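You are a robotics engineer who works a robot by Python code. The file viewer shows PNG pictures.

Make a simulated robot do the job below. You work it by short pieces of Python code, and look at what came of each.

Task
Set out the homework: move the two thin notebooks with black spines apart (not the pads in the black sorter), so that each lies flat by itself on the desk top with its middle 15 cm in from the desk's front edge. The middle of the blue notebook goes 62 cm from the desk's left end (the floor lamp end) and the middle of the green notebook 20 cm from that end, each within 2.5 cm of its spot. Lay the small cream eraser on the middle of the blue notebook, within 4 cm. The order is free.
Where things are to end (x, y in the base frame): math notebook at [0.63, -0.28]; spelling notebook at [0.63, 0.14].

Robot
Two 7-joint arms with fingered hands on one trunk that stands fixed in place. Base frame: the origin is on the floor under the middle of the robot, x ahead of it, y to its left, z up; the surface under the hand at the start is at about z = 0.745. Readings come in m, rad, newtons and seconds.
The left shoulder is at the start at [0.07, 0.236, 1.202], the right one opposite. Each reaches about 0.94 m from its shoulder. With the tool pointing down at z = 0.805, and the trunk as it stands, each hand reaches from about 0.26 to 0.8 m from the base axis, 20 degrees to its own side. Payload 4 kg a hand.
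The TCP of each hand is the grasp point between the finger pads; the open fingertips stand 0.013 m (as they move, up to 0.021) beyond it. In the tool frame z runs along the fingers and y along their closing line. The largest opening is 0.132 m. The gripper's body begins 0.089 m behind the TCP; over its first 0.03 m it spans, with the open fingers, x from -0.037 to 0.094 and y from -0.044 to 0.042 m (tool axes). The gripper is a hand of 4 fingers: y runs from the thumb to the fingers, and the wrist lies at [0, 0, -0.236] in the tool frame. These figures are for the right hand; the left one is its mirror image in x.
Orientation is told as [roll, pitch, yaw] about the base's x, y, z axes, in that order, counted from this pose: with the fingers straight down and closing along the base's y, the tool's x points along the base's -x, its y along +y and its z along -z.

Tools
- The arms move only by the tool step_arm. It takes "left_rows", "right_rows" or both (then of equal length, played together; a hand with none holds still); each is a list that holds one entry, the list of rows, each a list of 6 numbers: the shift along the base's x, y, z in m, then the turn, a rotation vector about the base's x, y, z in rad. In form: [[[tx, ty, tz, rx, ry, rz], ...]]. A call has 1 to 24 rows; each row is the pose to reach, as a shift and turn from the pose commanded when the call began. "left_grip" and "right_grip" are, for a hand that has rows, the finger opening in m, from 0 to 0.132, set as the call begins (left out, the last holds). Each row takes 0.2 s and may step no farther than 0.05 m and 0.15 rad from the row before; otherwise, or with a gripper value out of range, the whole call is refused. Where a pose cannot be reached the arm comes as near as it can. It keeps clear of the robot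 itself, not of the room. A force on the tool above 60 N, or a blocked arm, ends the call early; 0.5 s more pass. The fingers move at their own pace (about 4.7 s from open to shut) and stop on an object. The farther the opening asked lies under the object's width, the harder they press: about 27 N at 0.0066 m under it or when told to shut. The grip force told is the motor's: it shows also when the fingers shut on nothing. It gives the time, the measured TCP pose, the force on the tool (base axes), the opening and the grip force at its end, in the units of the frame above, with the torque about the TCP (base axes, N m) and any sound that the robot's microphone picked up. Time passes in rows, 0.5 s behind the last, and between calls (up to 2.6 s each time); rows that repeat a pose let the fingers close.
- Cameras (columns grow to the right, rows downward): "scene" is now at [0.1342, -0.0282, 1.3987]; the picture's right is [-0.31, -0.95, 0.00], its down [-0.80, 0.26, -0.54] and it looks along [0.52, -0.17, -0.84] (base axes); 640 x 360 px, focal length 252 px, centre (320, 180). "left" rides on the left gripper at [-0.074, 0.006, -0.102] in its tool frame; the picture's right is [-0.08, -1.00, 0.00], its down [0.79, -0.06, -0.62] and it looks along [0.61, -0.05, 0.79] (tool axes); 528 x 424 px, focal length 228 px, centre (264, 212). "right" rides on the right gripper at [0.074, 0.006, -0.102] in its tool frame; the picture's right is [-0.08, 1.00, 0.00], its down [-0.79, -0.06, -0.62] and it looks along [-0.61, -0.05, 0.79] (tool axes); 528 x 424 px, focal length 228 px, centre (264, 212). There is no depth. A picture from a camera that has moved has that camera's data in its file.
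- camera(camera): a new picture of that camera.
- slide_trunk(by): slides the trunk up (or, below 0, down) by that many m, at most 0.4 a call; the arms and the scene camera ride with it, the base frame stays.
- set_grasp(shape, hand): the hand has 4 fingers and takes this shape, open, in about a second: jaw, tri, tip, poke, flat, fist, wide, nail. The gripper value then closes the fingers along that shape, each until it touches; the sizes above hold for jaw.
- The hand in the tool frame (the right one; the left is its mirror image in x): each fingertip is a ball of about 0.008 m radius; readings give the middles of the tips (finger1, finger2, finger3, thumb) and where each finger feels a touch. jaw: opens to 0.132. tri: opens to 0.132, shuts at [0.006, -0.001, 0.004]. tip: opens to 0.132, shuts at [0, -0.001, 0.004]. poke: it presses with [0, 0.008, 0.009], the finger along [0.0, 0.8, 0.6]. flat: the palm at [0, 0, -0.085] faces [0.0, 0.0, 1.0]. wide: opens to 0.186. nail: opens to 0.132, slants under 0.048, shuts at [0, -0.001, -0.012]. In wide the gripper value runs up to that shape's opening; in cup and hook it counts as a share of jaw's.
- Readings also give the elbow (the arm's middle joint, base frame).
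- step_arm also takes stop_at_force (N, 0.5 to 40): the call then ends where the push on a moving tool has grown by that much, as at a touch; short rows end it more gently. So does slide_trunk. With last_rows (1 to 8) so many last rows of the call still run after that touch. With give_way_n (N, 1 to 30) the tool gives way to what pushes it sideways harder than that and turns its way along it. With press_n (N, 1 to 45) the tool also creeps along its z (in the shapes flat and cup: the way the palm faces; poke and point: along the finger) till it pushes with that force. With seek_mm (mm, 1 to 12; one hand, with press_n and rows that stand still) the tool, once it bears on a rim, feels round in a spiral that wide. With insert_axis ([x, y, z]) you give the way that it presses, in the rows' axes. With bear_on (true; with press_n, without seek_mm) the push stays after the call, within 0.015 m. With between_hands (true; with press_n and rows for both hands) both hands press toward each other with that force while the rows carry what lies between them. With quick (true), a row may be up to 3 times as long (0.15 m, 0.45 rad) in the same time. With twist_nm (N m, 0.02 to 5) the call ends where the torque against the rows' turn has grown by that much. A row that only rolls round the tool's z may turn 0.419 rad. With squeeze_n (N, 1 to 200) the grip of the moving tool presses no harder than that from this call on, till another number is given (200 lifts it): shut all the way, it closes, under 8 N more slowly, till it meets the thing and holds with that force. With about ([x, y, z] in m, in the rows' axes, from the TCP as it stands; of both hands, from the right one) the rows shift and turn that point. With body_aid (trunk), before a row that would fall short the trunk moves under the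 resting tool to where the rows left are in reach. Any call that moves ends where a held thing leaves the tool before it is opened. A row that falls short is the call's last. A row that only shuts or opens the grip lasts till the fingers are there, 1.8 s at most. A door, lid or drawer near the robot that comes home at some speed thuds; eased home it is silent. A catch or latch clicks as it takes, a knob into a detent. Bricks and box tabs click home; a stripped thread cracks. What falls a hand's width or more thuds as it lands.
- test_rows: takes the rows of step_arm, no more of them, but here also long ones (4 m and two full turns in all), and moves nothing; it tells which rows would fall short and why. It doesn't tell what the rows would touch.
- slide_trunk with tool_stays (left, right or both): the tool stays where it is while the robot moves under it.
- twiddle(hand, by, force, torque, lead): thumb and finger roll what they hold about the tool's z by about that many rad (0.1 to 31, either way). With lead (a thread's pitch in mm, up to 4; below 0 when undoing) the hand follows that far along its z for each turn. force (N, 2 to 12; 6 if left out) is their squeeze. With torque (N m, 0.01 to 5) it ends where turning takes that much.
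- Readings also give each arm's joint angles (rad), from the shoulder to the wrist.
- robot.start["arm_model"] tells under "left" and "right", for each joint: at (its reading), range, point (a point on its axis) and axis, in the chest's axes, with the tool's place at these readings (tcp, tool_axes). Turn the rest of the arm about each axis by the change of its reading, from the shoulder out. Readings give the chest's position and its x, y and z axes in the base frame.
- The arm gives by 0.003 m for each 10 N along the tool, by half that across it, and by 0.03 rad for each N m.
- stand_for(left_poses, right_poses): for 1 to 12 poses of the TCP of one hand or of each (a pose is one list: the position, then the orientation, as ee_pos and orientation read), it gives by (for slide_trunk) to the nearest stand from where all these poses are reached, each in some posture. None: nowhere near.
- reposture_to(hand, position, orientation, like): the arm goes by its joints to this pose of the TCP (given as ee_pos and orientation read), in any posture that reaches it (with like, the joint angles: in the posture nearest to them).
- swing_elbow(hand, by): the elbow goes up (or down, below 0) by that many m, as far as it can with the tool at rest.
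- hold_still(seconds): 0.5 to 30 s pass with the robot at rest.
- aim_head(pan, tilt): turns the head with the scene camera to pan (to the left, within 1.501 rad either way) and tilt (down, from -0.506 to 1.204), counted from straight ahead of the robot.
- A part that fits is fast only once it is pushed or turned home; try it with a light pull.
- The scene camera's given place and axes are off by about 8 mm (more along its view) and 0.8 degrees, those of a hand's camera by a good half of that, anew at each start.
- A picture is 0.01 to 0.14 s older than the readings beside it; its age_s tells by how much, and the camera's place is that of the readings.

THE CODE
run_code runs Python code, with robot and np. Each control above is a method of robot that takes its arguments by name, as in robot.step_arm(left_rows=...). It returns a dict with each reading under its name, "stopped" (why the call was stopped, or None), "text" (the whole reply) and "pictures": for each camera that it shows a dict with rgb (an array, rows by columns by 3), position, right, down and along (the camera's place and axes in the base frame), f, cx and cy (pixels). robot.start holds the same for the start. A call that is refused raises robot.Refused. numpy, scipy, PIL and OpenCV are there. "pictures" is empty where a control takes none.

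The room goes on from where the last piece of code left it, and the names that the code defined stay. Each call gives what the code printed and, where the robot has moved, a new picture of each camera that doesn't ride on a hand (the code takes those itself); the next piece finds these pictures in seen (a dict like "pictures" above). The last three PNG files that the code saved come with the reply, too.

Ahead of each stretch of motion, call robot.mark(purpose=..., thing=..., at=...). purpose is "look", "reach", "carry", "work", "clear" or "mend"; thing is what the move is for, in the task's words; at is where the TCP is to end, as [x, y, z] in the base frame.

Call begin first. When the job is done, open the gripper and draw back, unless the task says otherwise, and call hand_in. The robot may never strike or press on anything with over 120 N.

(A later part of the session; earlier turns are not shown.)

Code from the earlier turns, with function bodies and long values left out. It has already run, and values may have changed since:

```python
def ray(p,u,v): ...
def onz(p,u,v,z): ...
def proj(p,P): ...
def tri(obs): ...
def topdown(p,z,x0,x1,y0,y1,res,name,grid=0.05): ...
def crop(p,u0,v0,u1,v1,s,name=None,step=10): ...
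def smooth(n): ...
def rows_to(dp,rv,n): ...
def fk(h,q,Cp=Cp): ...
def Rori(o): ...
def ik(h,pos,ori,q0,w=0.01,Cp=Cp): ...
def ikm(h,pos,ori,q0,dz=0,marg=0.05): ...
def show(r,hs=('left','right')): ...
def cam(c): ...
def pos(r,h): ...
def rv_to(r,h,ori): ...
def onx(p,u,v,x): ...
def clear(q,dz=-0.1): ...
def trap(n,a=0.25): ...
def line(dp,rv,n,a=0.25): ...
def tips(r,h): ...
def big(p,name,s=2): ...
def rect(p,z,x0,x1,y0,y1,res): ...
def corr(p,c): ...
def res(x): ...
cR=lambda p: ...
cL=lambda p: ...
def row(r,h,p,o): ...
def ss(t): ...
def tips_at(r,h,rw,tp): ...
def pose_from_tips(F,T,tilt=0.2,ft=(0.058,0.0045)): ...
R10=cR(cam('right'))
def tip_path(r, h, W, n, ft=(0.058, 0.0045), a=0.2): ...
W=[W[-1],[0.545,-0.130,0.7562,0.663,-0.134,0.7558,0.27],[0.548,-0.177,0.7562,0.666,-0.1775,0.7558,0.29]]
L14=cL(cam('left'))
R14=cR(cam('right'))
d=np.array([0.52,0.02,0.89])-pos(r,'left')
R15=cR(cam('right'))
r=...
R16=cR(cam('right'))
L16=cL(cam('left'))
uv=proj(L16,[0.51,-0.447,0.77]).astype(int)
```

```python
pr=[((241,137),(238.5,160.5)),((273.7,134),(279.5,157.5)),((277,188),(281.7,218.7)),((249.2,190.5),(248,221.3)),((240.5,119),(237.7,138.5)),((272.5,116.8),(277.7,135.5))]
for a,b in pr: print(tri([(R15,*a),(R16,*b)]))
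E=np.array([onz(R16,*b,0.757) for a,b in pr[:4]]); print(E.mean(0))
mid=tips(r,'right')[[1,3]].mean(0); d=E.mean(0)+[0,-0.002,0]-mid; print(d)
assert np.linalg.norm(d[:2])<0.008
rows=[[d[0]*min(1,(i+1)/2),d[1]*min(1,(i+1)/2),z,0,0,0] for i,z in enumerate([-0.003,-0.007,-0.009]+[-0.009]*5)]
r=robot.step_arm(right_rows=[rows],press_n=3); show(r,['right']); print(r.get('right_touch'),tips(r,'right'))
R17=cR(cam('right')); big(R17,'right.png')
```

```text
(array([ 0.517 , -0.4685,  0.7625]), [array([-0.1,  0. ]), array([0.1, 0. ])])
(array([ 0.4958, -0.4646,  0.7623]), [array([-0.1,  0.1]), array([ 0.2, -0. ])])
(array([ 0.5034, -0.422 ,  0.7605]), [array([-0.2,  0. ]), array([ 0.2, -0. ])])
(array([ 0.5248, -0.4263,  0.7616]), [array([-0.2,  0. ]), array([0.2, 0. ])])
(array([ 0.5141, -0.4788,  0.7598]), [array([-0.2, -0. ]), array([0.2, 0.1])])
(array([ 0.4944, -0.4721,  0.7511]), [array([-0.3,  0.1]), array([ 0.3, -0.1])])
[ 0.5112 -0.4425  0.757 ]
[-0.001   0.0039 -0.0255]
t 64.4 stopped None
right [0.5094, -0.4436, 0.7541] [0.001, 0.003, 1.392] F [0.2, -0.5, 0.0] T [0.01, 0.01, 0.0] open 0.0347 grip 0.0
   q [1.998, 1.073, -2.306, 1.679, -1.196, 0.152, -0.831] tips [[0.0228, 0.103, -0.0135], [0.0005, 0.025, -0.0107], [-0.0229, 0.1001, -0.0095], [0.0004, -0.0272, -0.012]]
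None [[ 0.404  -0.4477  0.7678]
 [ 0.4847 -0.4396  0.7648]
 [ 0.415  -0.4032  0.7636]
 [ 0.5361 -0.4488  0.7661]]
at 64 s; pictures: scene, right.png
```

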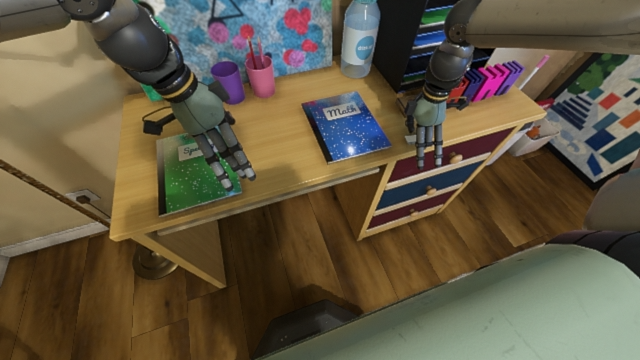

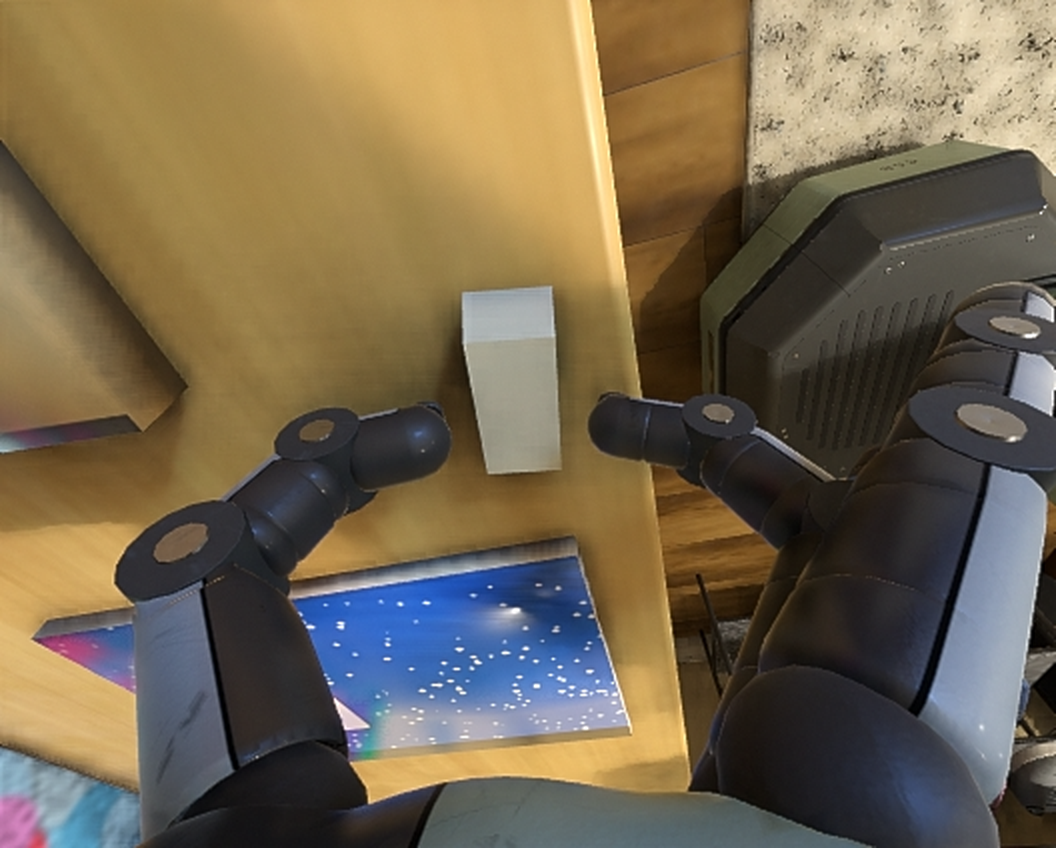

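```python
rows=[[0.0003,-0.0015,z,0,0,0] for z in [-0.003,-0.006]+[-0.006]*4]
r=robot.step_arm(right_rows=[rows],press_n=3); show(r,['right']); print(r.get('right_touch'),tips(r,'right'))
R17=cR(cam('right')); big(R17,'right.png')
L16=cL(cam('left')); crop(L16,uv[0]-60,uv[1]-40,uv[0]+60,uv[1]+60,8,'a.png')
```

```text
t 65.8 stopped None
right [0.5102, -0.4442, 0.7422] [0.001, 0.003, 1.392] F [0.6, -0.1, 1.8] T [0.0, -0.01, 0.03] open 0.0349 grip 0.1
   q [1.97, 1.07, -2.306, 1.667, -1.171, 0.143, -0.834] tips [[0.0228, 0.103, -0.0135], [0.0005, 0.025, -0.0107], [-0.0229, 0.1001, -0.0095], [0.0004, -0.0272, -0.012]]
[None, [-0.0022, 0.0194, -0.003], None, [0.0, -0.027, -0.0029]] [[ 0.4048 -0.4483  0.7559]
 [ 0.4855 -0.4402  0.7529]
 [ 0.4158 -0.4038  0.7517]
 [ 0.5369 -0.4494  0.7542]]
at 66 s; pictures: scene, right.png, a.png
```

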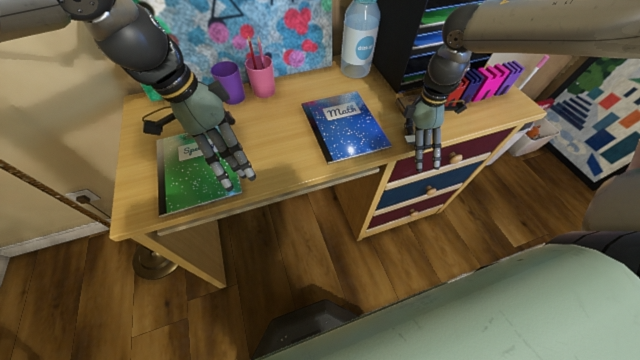

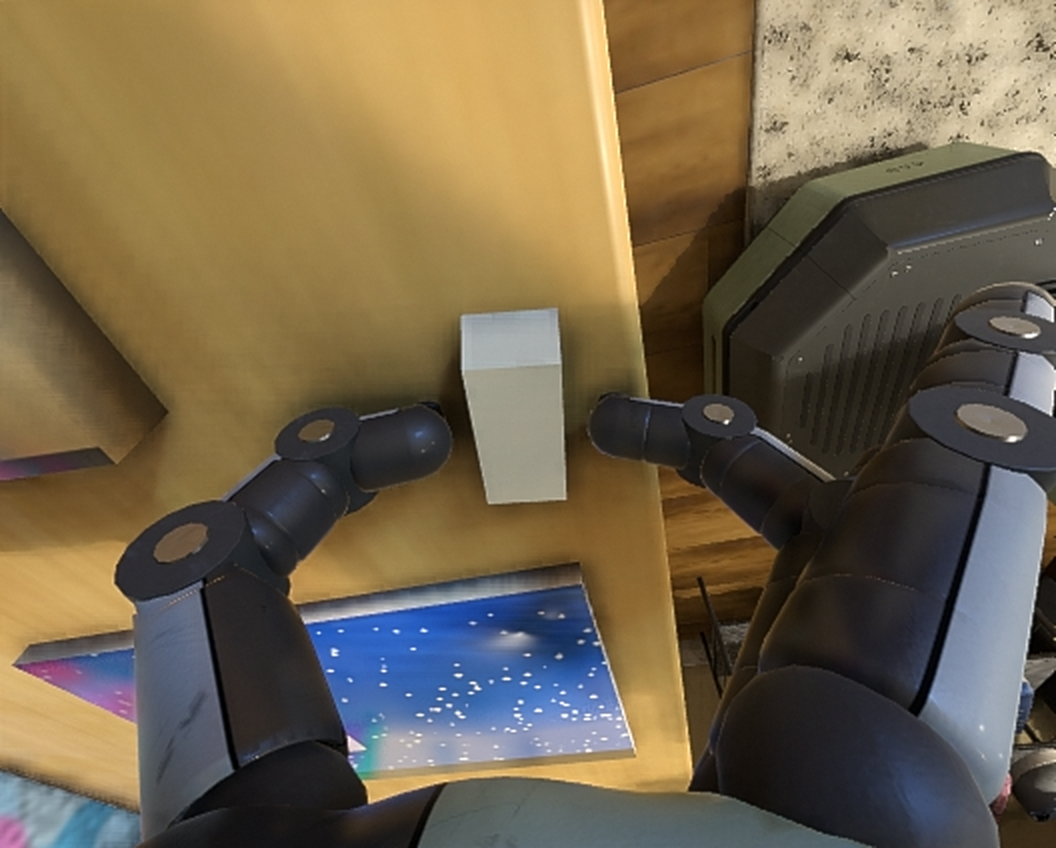

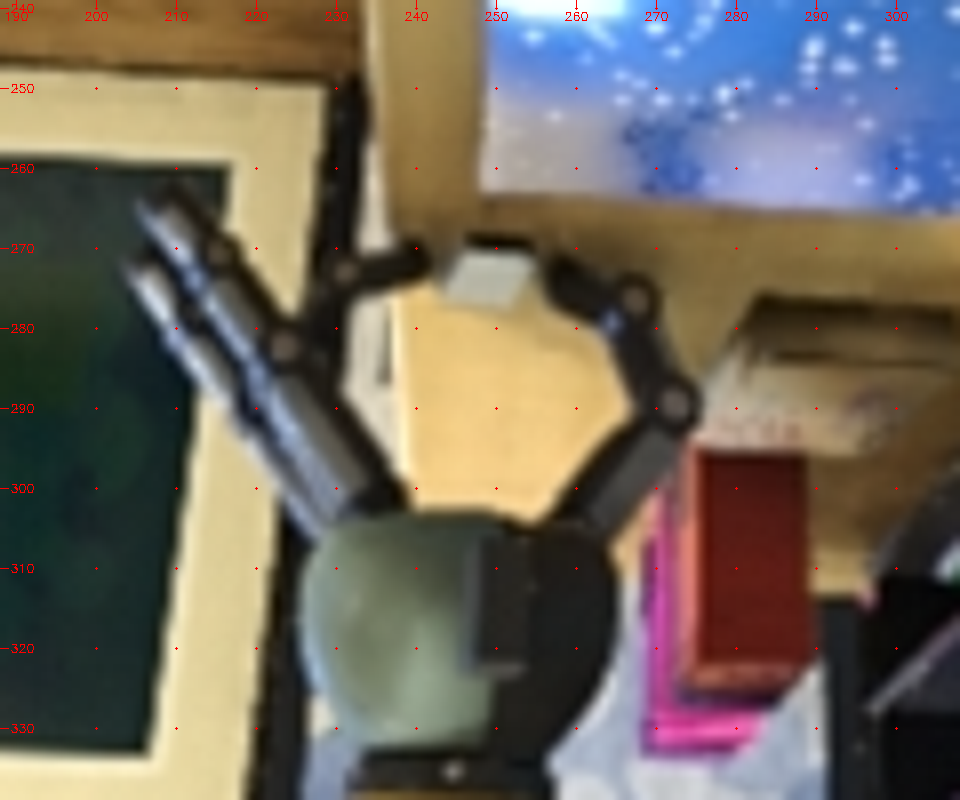

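```python
r=robot.step_arm(right_rows=[[[0]*6]*3],right_grip=0.0,squeeze_n=5,press_n=3); show(r,['right']); print(r.get('right_touch'))
zg=pos(r,'right')[2]
if r['right_grip_force']>2.5 and 0.015<r['right_opening']<0.026:
    robot.mark(purpose='carry',thing='eraser',at=[0.629,-0.28,0.752])
    r=robot.step_arm(right_rows=[[[0,0,0.008*(i+1),0,0,0] for i in range(4)]]); show(r,['right']); print(r.get('right_touch'))
R18=cR(cam('right')); big(R18,'right.png')
L16=cL(cam('left')); crop(L16,uv[0]-60,uv[1]-40,uv[0]+60,uv[1]+60,8,'a.png')
```

```text
t 67.9 stopped None
right [0.5095, -0.4449, 0.7412] [0.001, 0.003, 1.392] F [-0.2, 1.5, 2.8] T [0.0, 0.0, -0.01] open 0.0178 grip 4.6
   q [1.967, 1.07, -2.306, 1.665, -1.169, 0.143, -0.836] tips [[0.0232, 0.088, -0.001], [0.0005, 0.016, -0.0115], [-0.0234, 0.0878, -0.0014], [-0.0001, -0.0213, -0.0126]]
[None, [-0.0007, 0.01, -0.0102], None, [0.0001, -0.0155, -0.0094]]
t 69.1 stopped None
right [0.51, -0.4444, 0.7734] [-0.001, 0.003, 1.392] F [-0.8, -0.6, -0.6] T [0.0, -0.03, -0.02] open 0.0173 grip 5.3
   q [1.981, 1.1, -2.21, 1.679, -1.279, 0.143, -0.848] tips [[0.0231, 0.0862, -0.0009], [0.0005, 0.016, -0.0115], [-0.0231, 0.0868, -0.0003], [-0.0001, -0.0213, -0.0126]]
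[None, [0.0001, 0.0089, -0.0104], None, [-0.0006, -0.0129, -0.0131]]
at 69 s; pictures: scene, right.png, a.png
```

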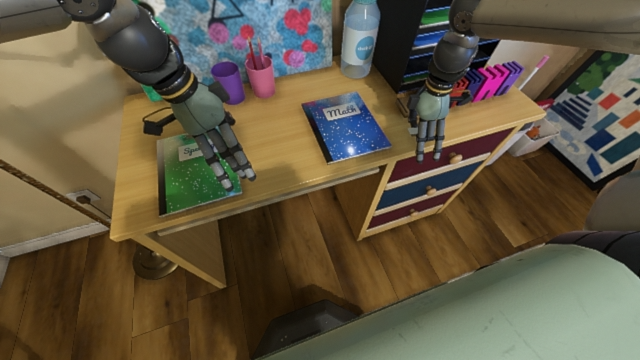

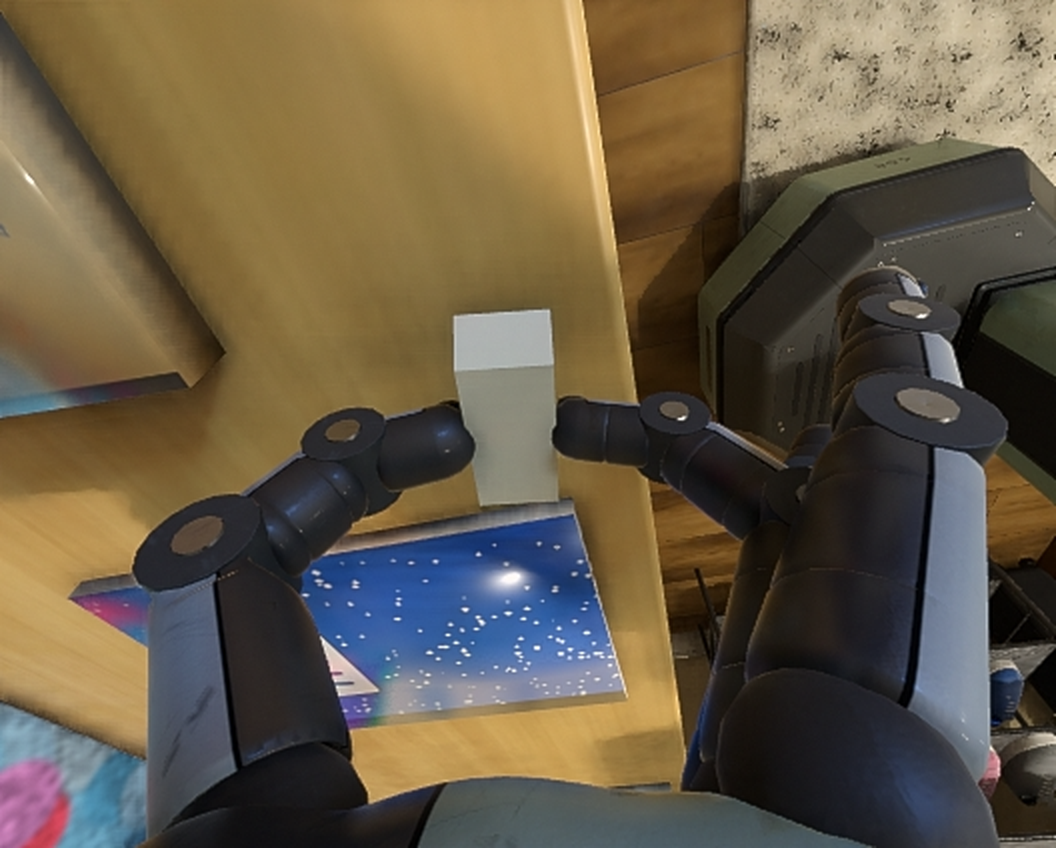

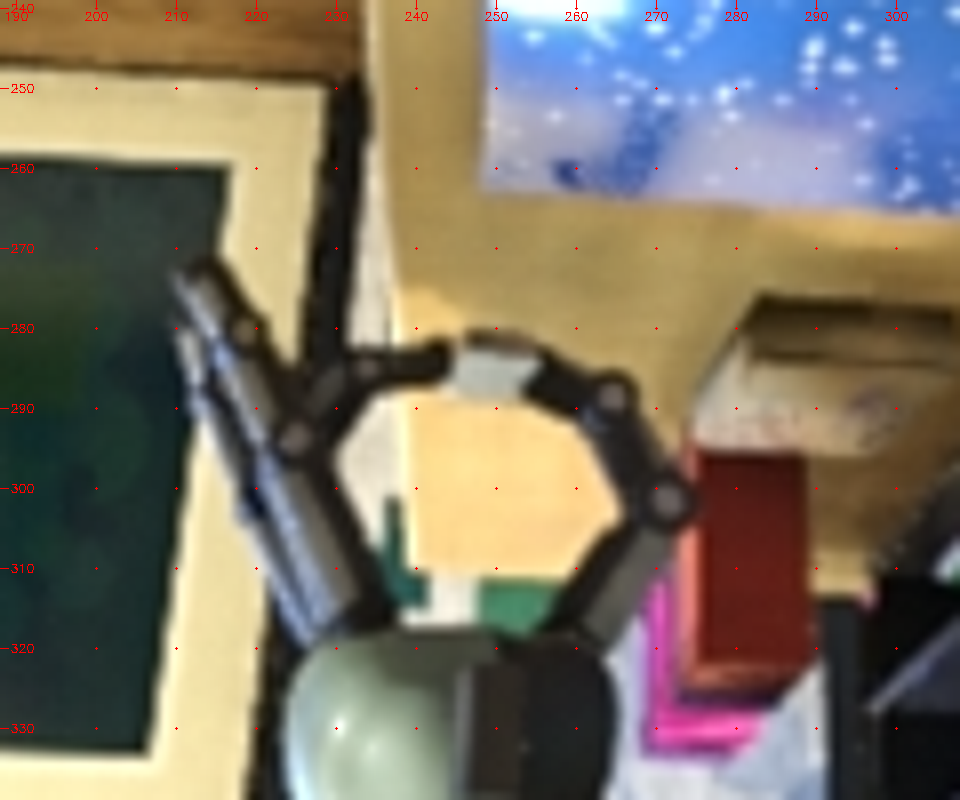

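```python
robot.mark(purpose='carry',thing='eraser',at=[0.626,-0.278,0.753])
g=np.array(row(r,'right',[0.626,-0.278,0.763],[0.12,0,np.pi/2]))
n=12
rows=[[float(a) for a in g*s+np.array([0,0,0.02*np.sin(np.pi*(i+1)/n),0,0,0])] for i,s in enumerate(trap(n,0.4))]
t=robot.test_rows(right_rows=[rows]); print(t['text'])
assert t['text'].startswith('every')
r=robot.step_arm(right_rows=[rows]); show(r,['right']); print(tips(r,'right'))
if r['stopped'] is None and r['right_opening']>0.014:
    dz=0.751-pos(r,'right')[2]
    r=robot.step_arm(right_rows=[[[0,0,dz*s,0,0,0] for s in (0.3,0.55,0.72,0.86,1)]],stop_at_force=2); show(r,['right']); print(r.get('right_touch'),tips(r,'right'))
R19=cR(cam('right')); big(R19,'right.png')
L19=cL(cam('left')); uv=proj(L19,[0.62,-0.28,0.76]).astype(int); crop(L19,uv[0]-70,uv[1]-40,uv[0]+70,uv[1]+60,8,'a.png')
```

```text
every row is in reach
right fingertips at the last pose, as now bent (base frame): [[0.54, -0.301, 0.772], [0.612, -0.278, 0.775], [0.539, -0.255, 0.772], [0.648, -0.278, 0.773]]
t 72.1 stopped None
right [0.6259, -0.2779, 0.762] [0.117, -0.004, 1.569] F [-0.8, 0.0, -0.2] T [0.03, 0.01, 0.01] open 0.0173 grip 5.1
   q [1.78, 0.464, -2.154, 1.141, -1.285, 0.438, -0.911] tips [[0.0231, 0.0862, -0.0009], [0.0005, 0.016, -0.0115], [-0.0231, 0.0868, -0.0003], [-0.0001, -0.0213, -0.0126]]
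[[ 0.5404 -0.3009  0.7729]
 [ 0.6114 -0.2784  0.7753]
 [ 0.5398 -0.2547  0.7725]
 [ 0.6485 -0.2779  0.772 ]]
t 73.7 stopped stopped in row 5 (right hand): the force on the tool changed by as much as was asked; the commanded pose now lies on the row's line, as far along as the tool got
right [0.6259, -0.2782, 0.7533] [0.115, 0.004, 1.57] F [0.2, 0.0, 0.2] T [-0.01, 0.0, 0.03] open 0.0173 grip 5.0
   q [1.763, 0.454, -2.157, 1.127, -1.276, 0.431, -0.911] tips [[0.0231, 0.0862, -0.0009], [0.0005, 0.016, -0.0115], [-0.0231, 0.0868, -0.0003], [-0.0001, -0.0213, -0.0126]]
[None, [-0.0006, 0.0093, -0.0108], None, [-0.0006, -0.013, -0.0125]] [[ 0.5404 -0.3012  0.7642]
 [ 0.6113 -0.2786  0.7666]
 [ 0.5397 -0.255   0.7635]
 [ 0.6485 -0.2781  0.7634]]
at 74 s; pictures: scene, right.png, a.png
```

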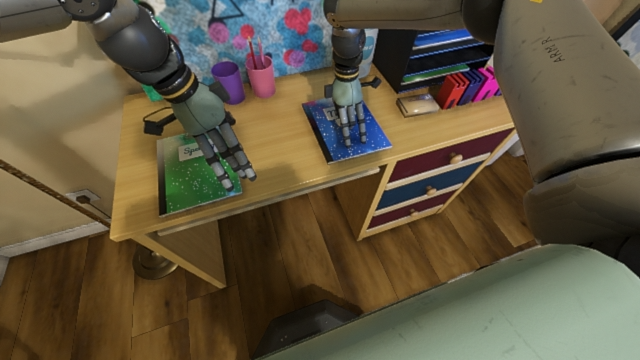

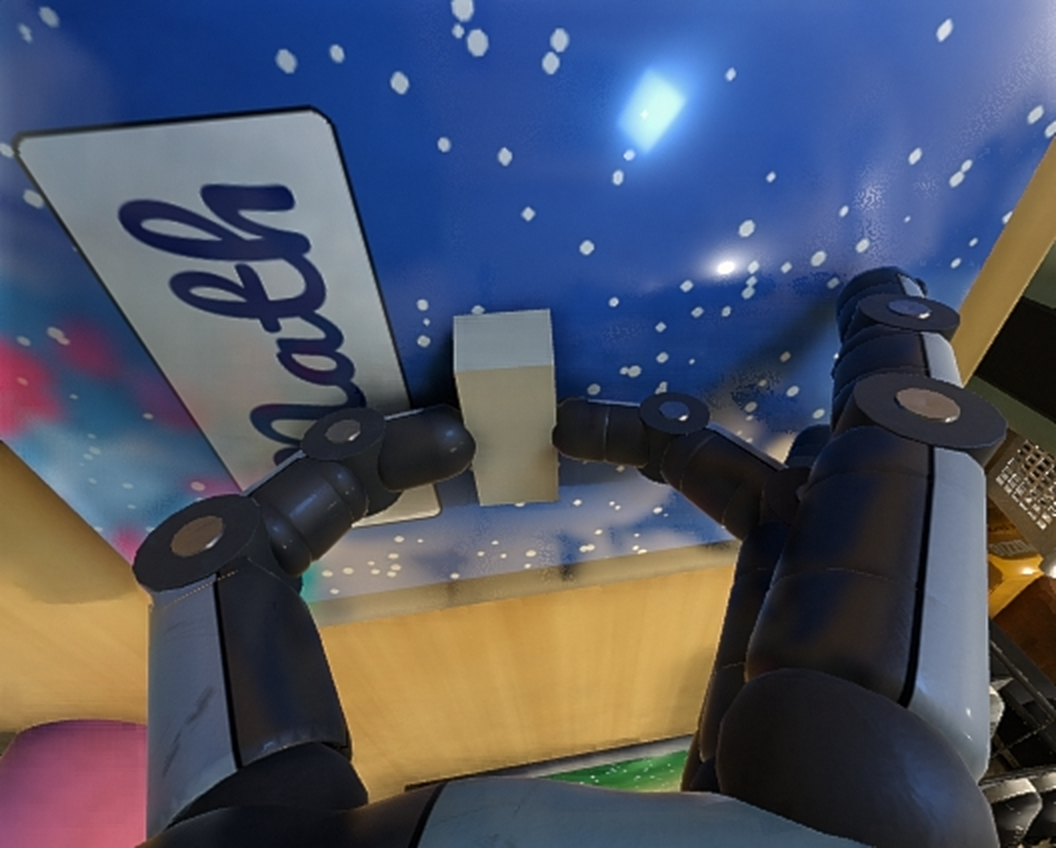

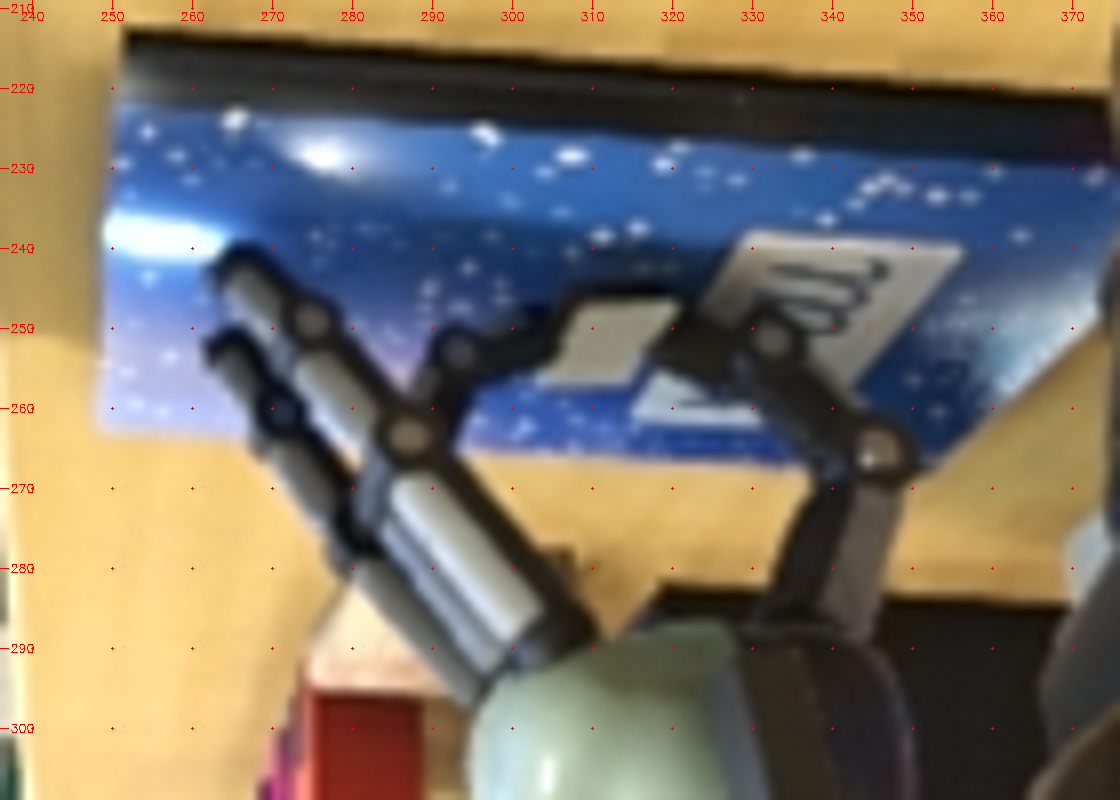

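```python
robot.mark(purpose='clear',thing='eraser',at=[0.52,-0.37,0.89])
r=robot.step_arm(right_rows=[[[0,0,z,0,0,0] for z in (0,0,0.0005,0.001,0.003,0.012,0.026,0.04)]],right_grip=0.034); show(r,['right']); print(r.get('right_touch'))
assert r['right_opening']>0.028 and r['stopped'] is None
r=robot.step_arm(right_rows=line(np.array([0.52,-0.37,0.89])-pos(r,'right'),rv_to(r,'right',[0,0,np.pi/2]),9,0.35),right_grip=0.09); show(r)
R20=cR(cam('right'));L20=cL(cam('left'));S20=cam('scene')
topdown(R20,0.7538,0.42,0.95,-0.55,0.40,0.0006,'td_r.png')
topdown(L20,0.7538,0.42,0.95,-0.75,0.20,0.0006,'td_l.png')
topdown(S20,0.7538,0.35,0.98,-0.85,0.42,0.0008,'td_s.png')
```

```text
t 76.9 stopped None
right [0.6256, -0.2767, 0.7939] [0.115, 0.004, 1.57] F [1.0, -0.3, -0.2] T [0.0, 0.03, 0.01] open 0.0349 grip 0.1
   q [1.85, 0.459, -2.178, 1.168, -1.316, 0.48, -0.904] tips [[0.0228, 0.1021, -0.0119], [0.0001, 0.0255, -0.0116], [-0.023, 0.103, -0.0124], [0.0004, -0.0269, -0.0119]]
None
t 79.6 stopped None
left [0.5204, 0.0171, 0.8899] [0.007, 0.29, 1.569] F [-0.5, 0.6, 0.1] T [-0.04, 0.03, 0.0] open 0.1317 grip 0.2
   q [1.866, 0.471, -1.709, 1.784, -1.216, 0.323, -0.188] tips [[-0.0233, 0.1034, -0.0122], [0.0003, 0.0737, 0.0051], [0.0227, 0.1031, -0.0118], [-0.0002, -0.0762, 0.004]]
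right [0.5193, -0.3689, 0.8904] [0.004, 0.0, 1.57] F [-0.8, 0.5, 0.0] T [-0.03, -0.01, -0.01] open 0.0888 grip 0.0
   q [2.288, 0.918, -2.293, 1.784, -1.365, 0.372, -0.82] tips [[0.0228, 0.1021, -0.0119], [0.0002, 0.0529, 0.005], [-0.023, 0.103, -0.0124], [0.0, -0.0557, 0.003]]
at 80 s; pictures: scene, td_r.png, td_l.png, td_s.png
```

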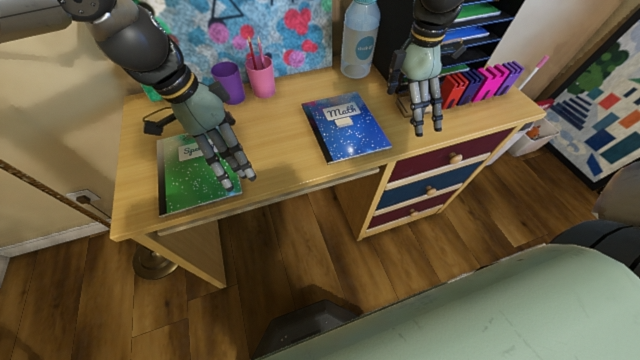

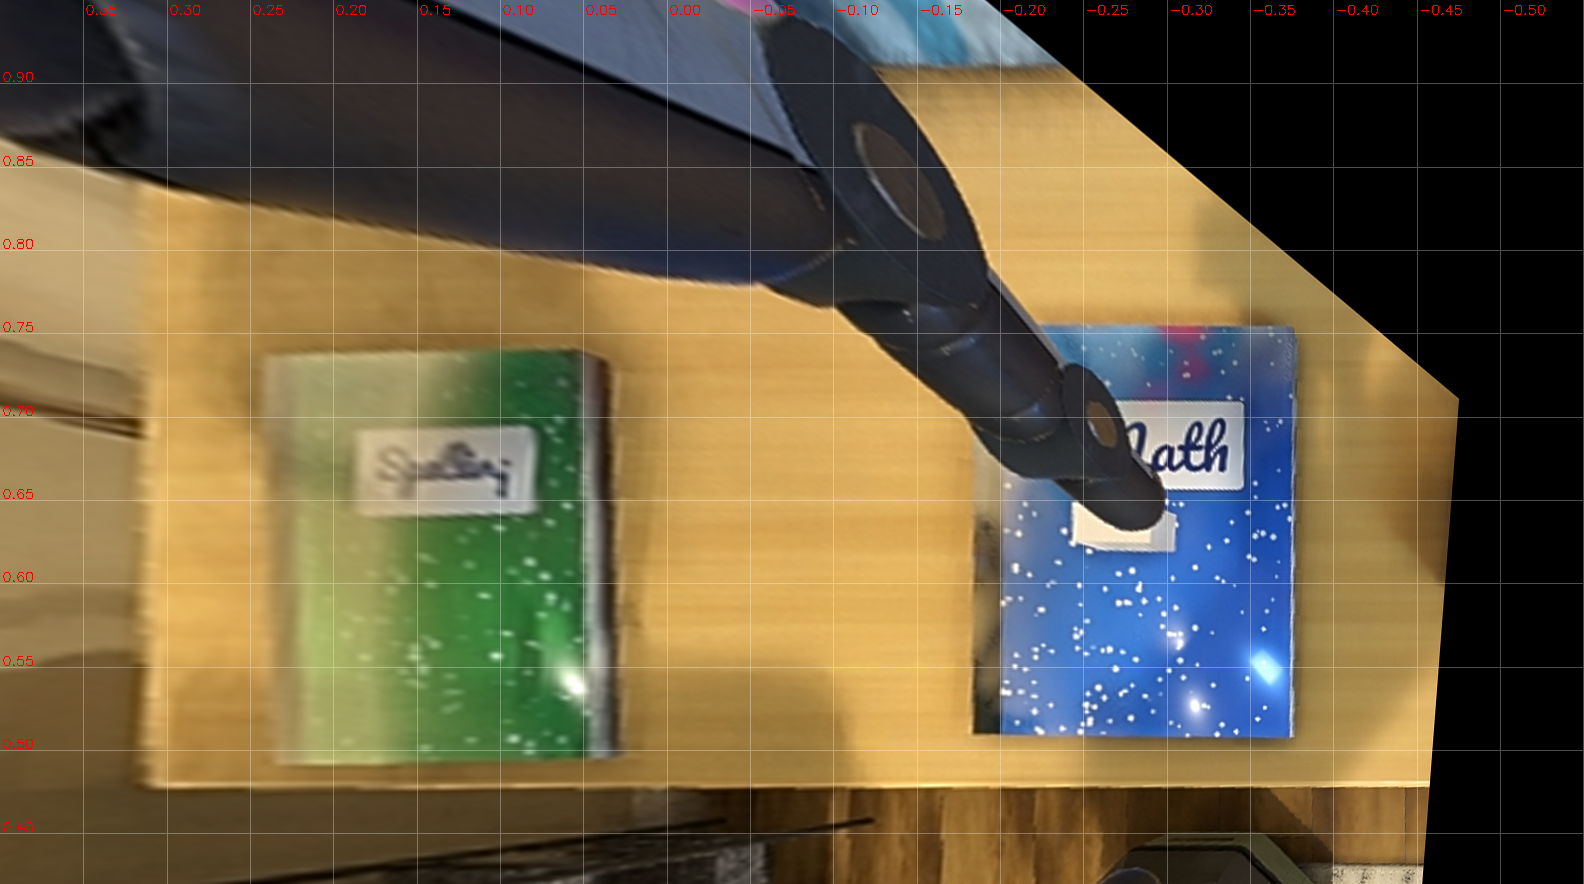

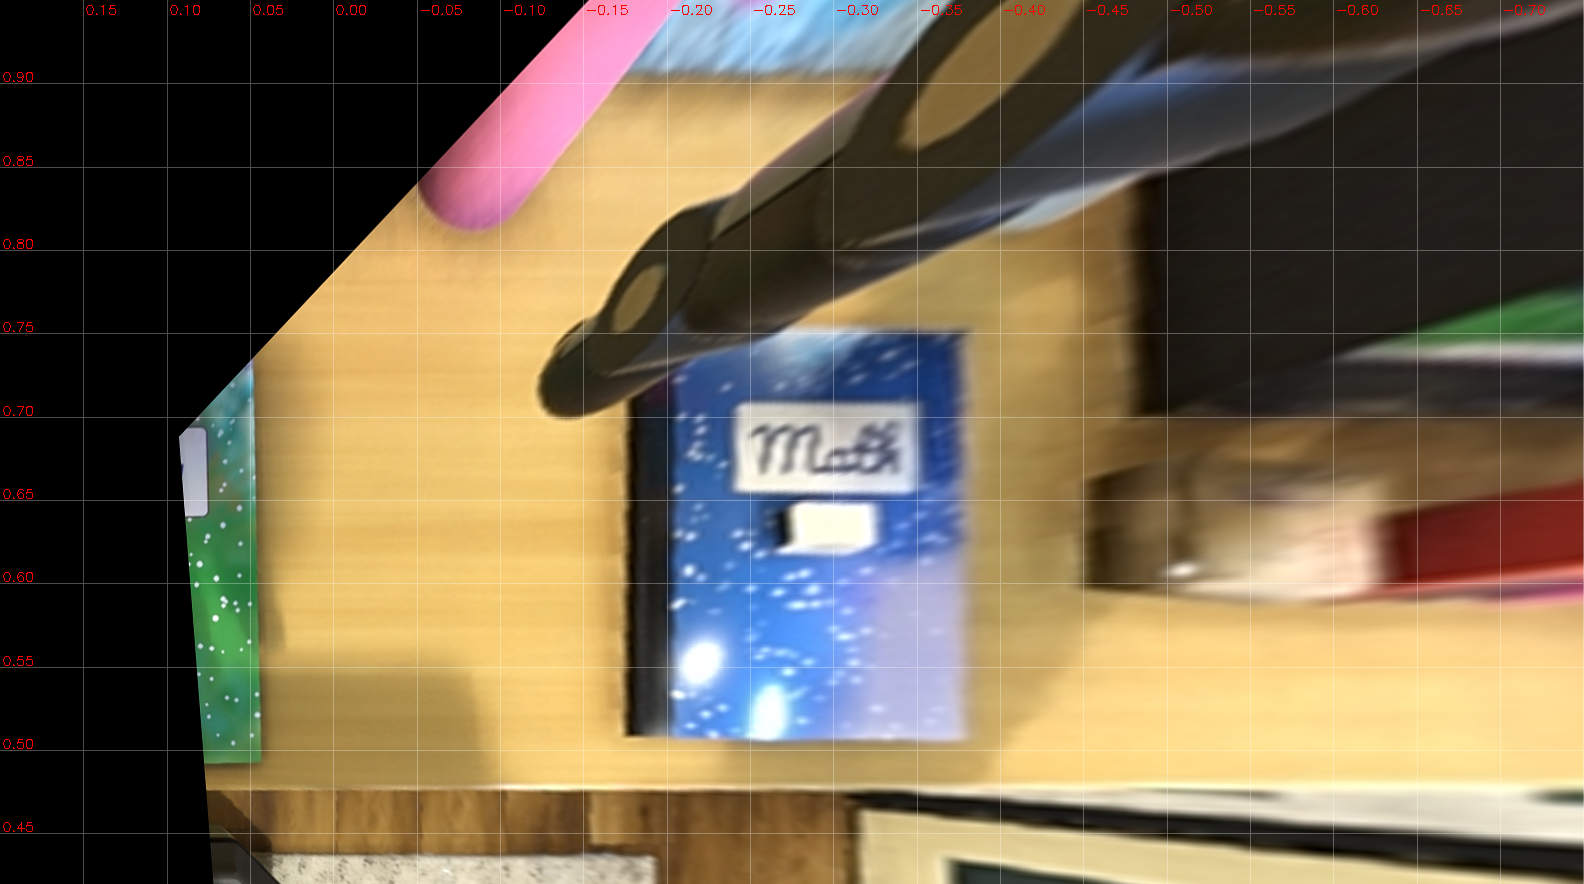

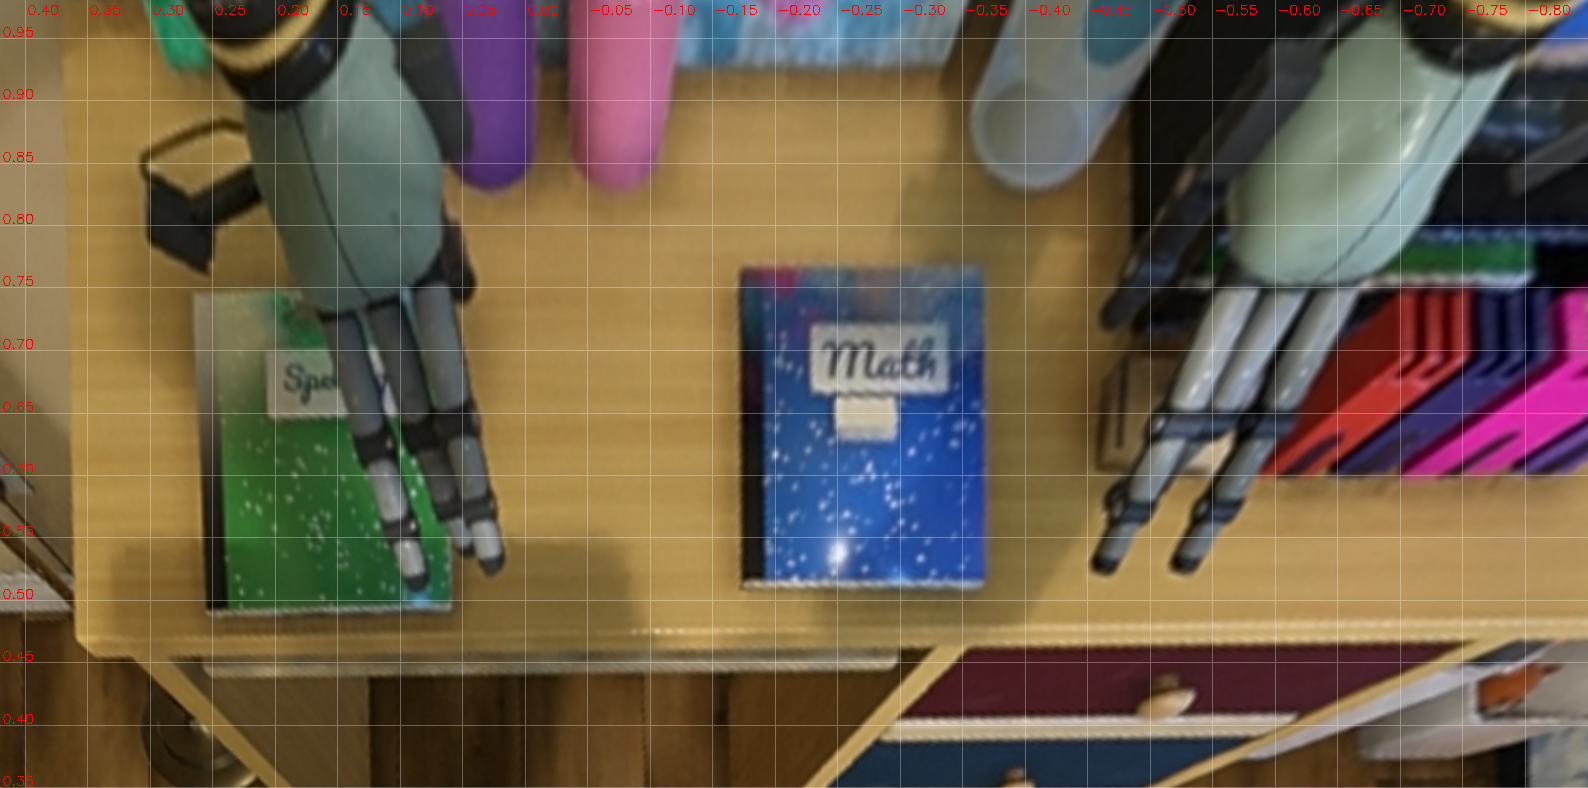

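Request:
hand_in()

```text
Handed in.
```

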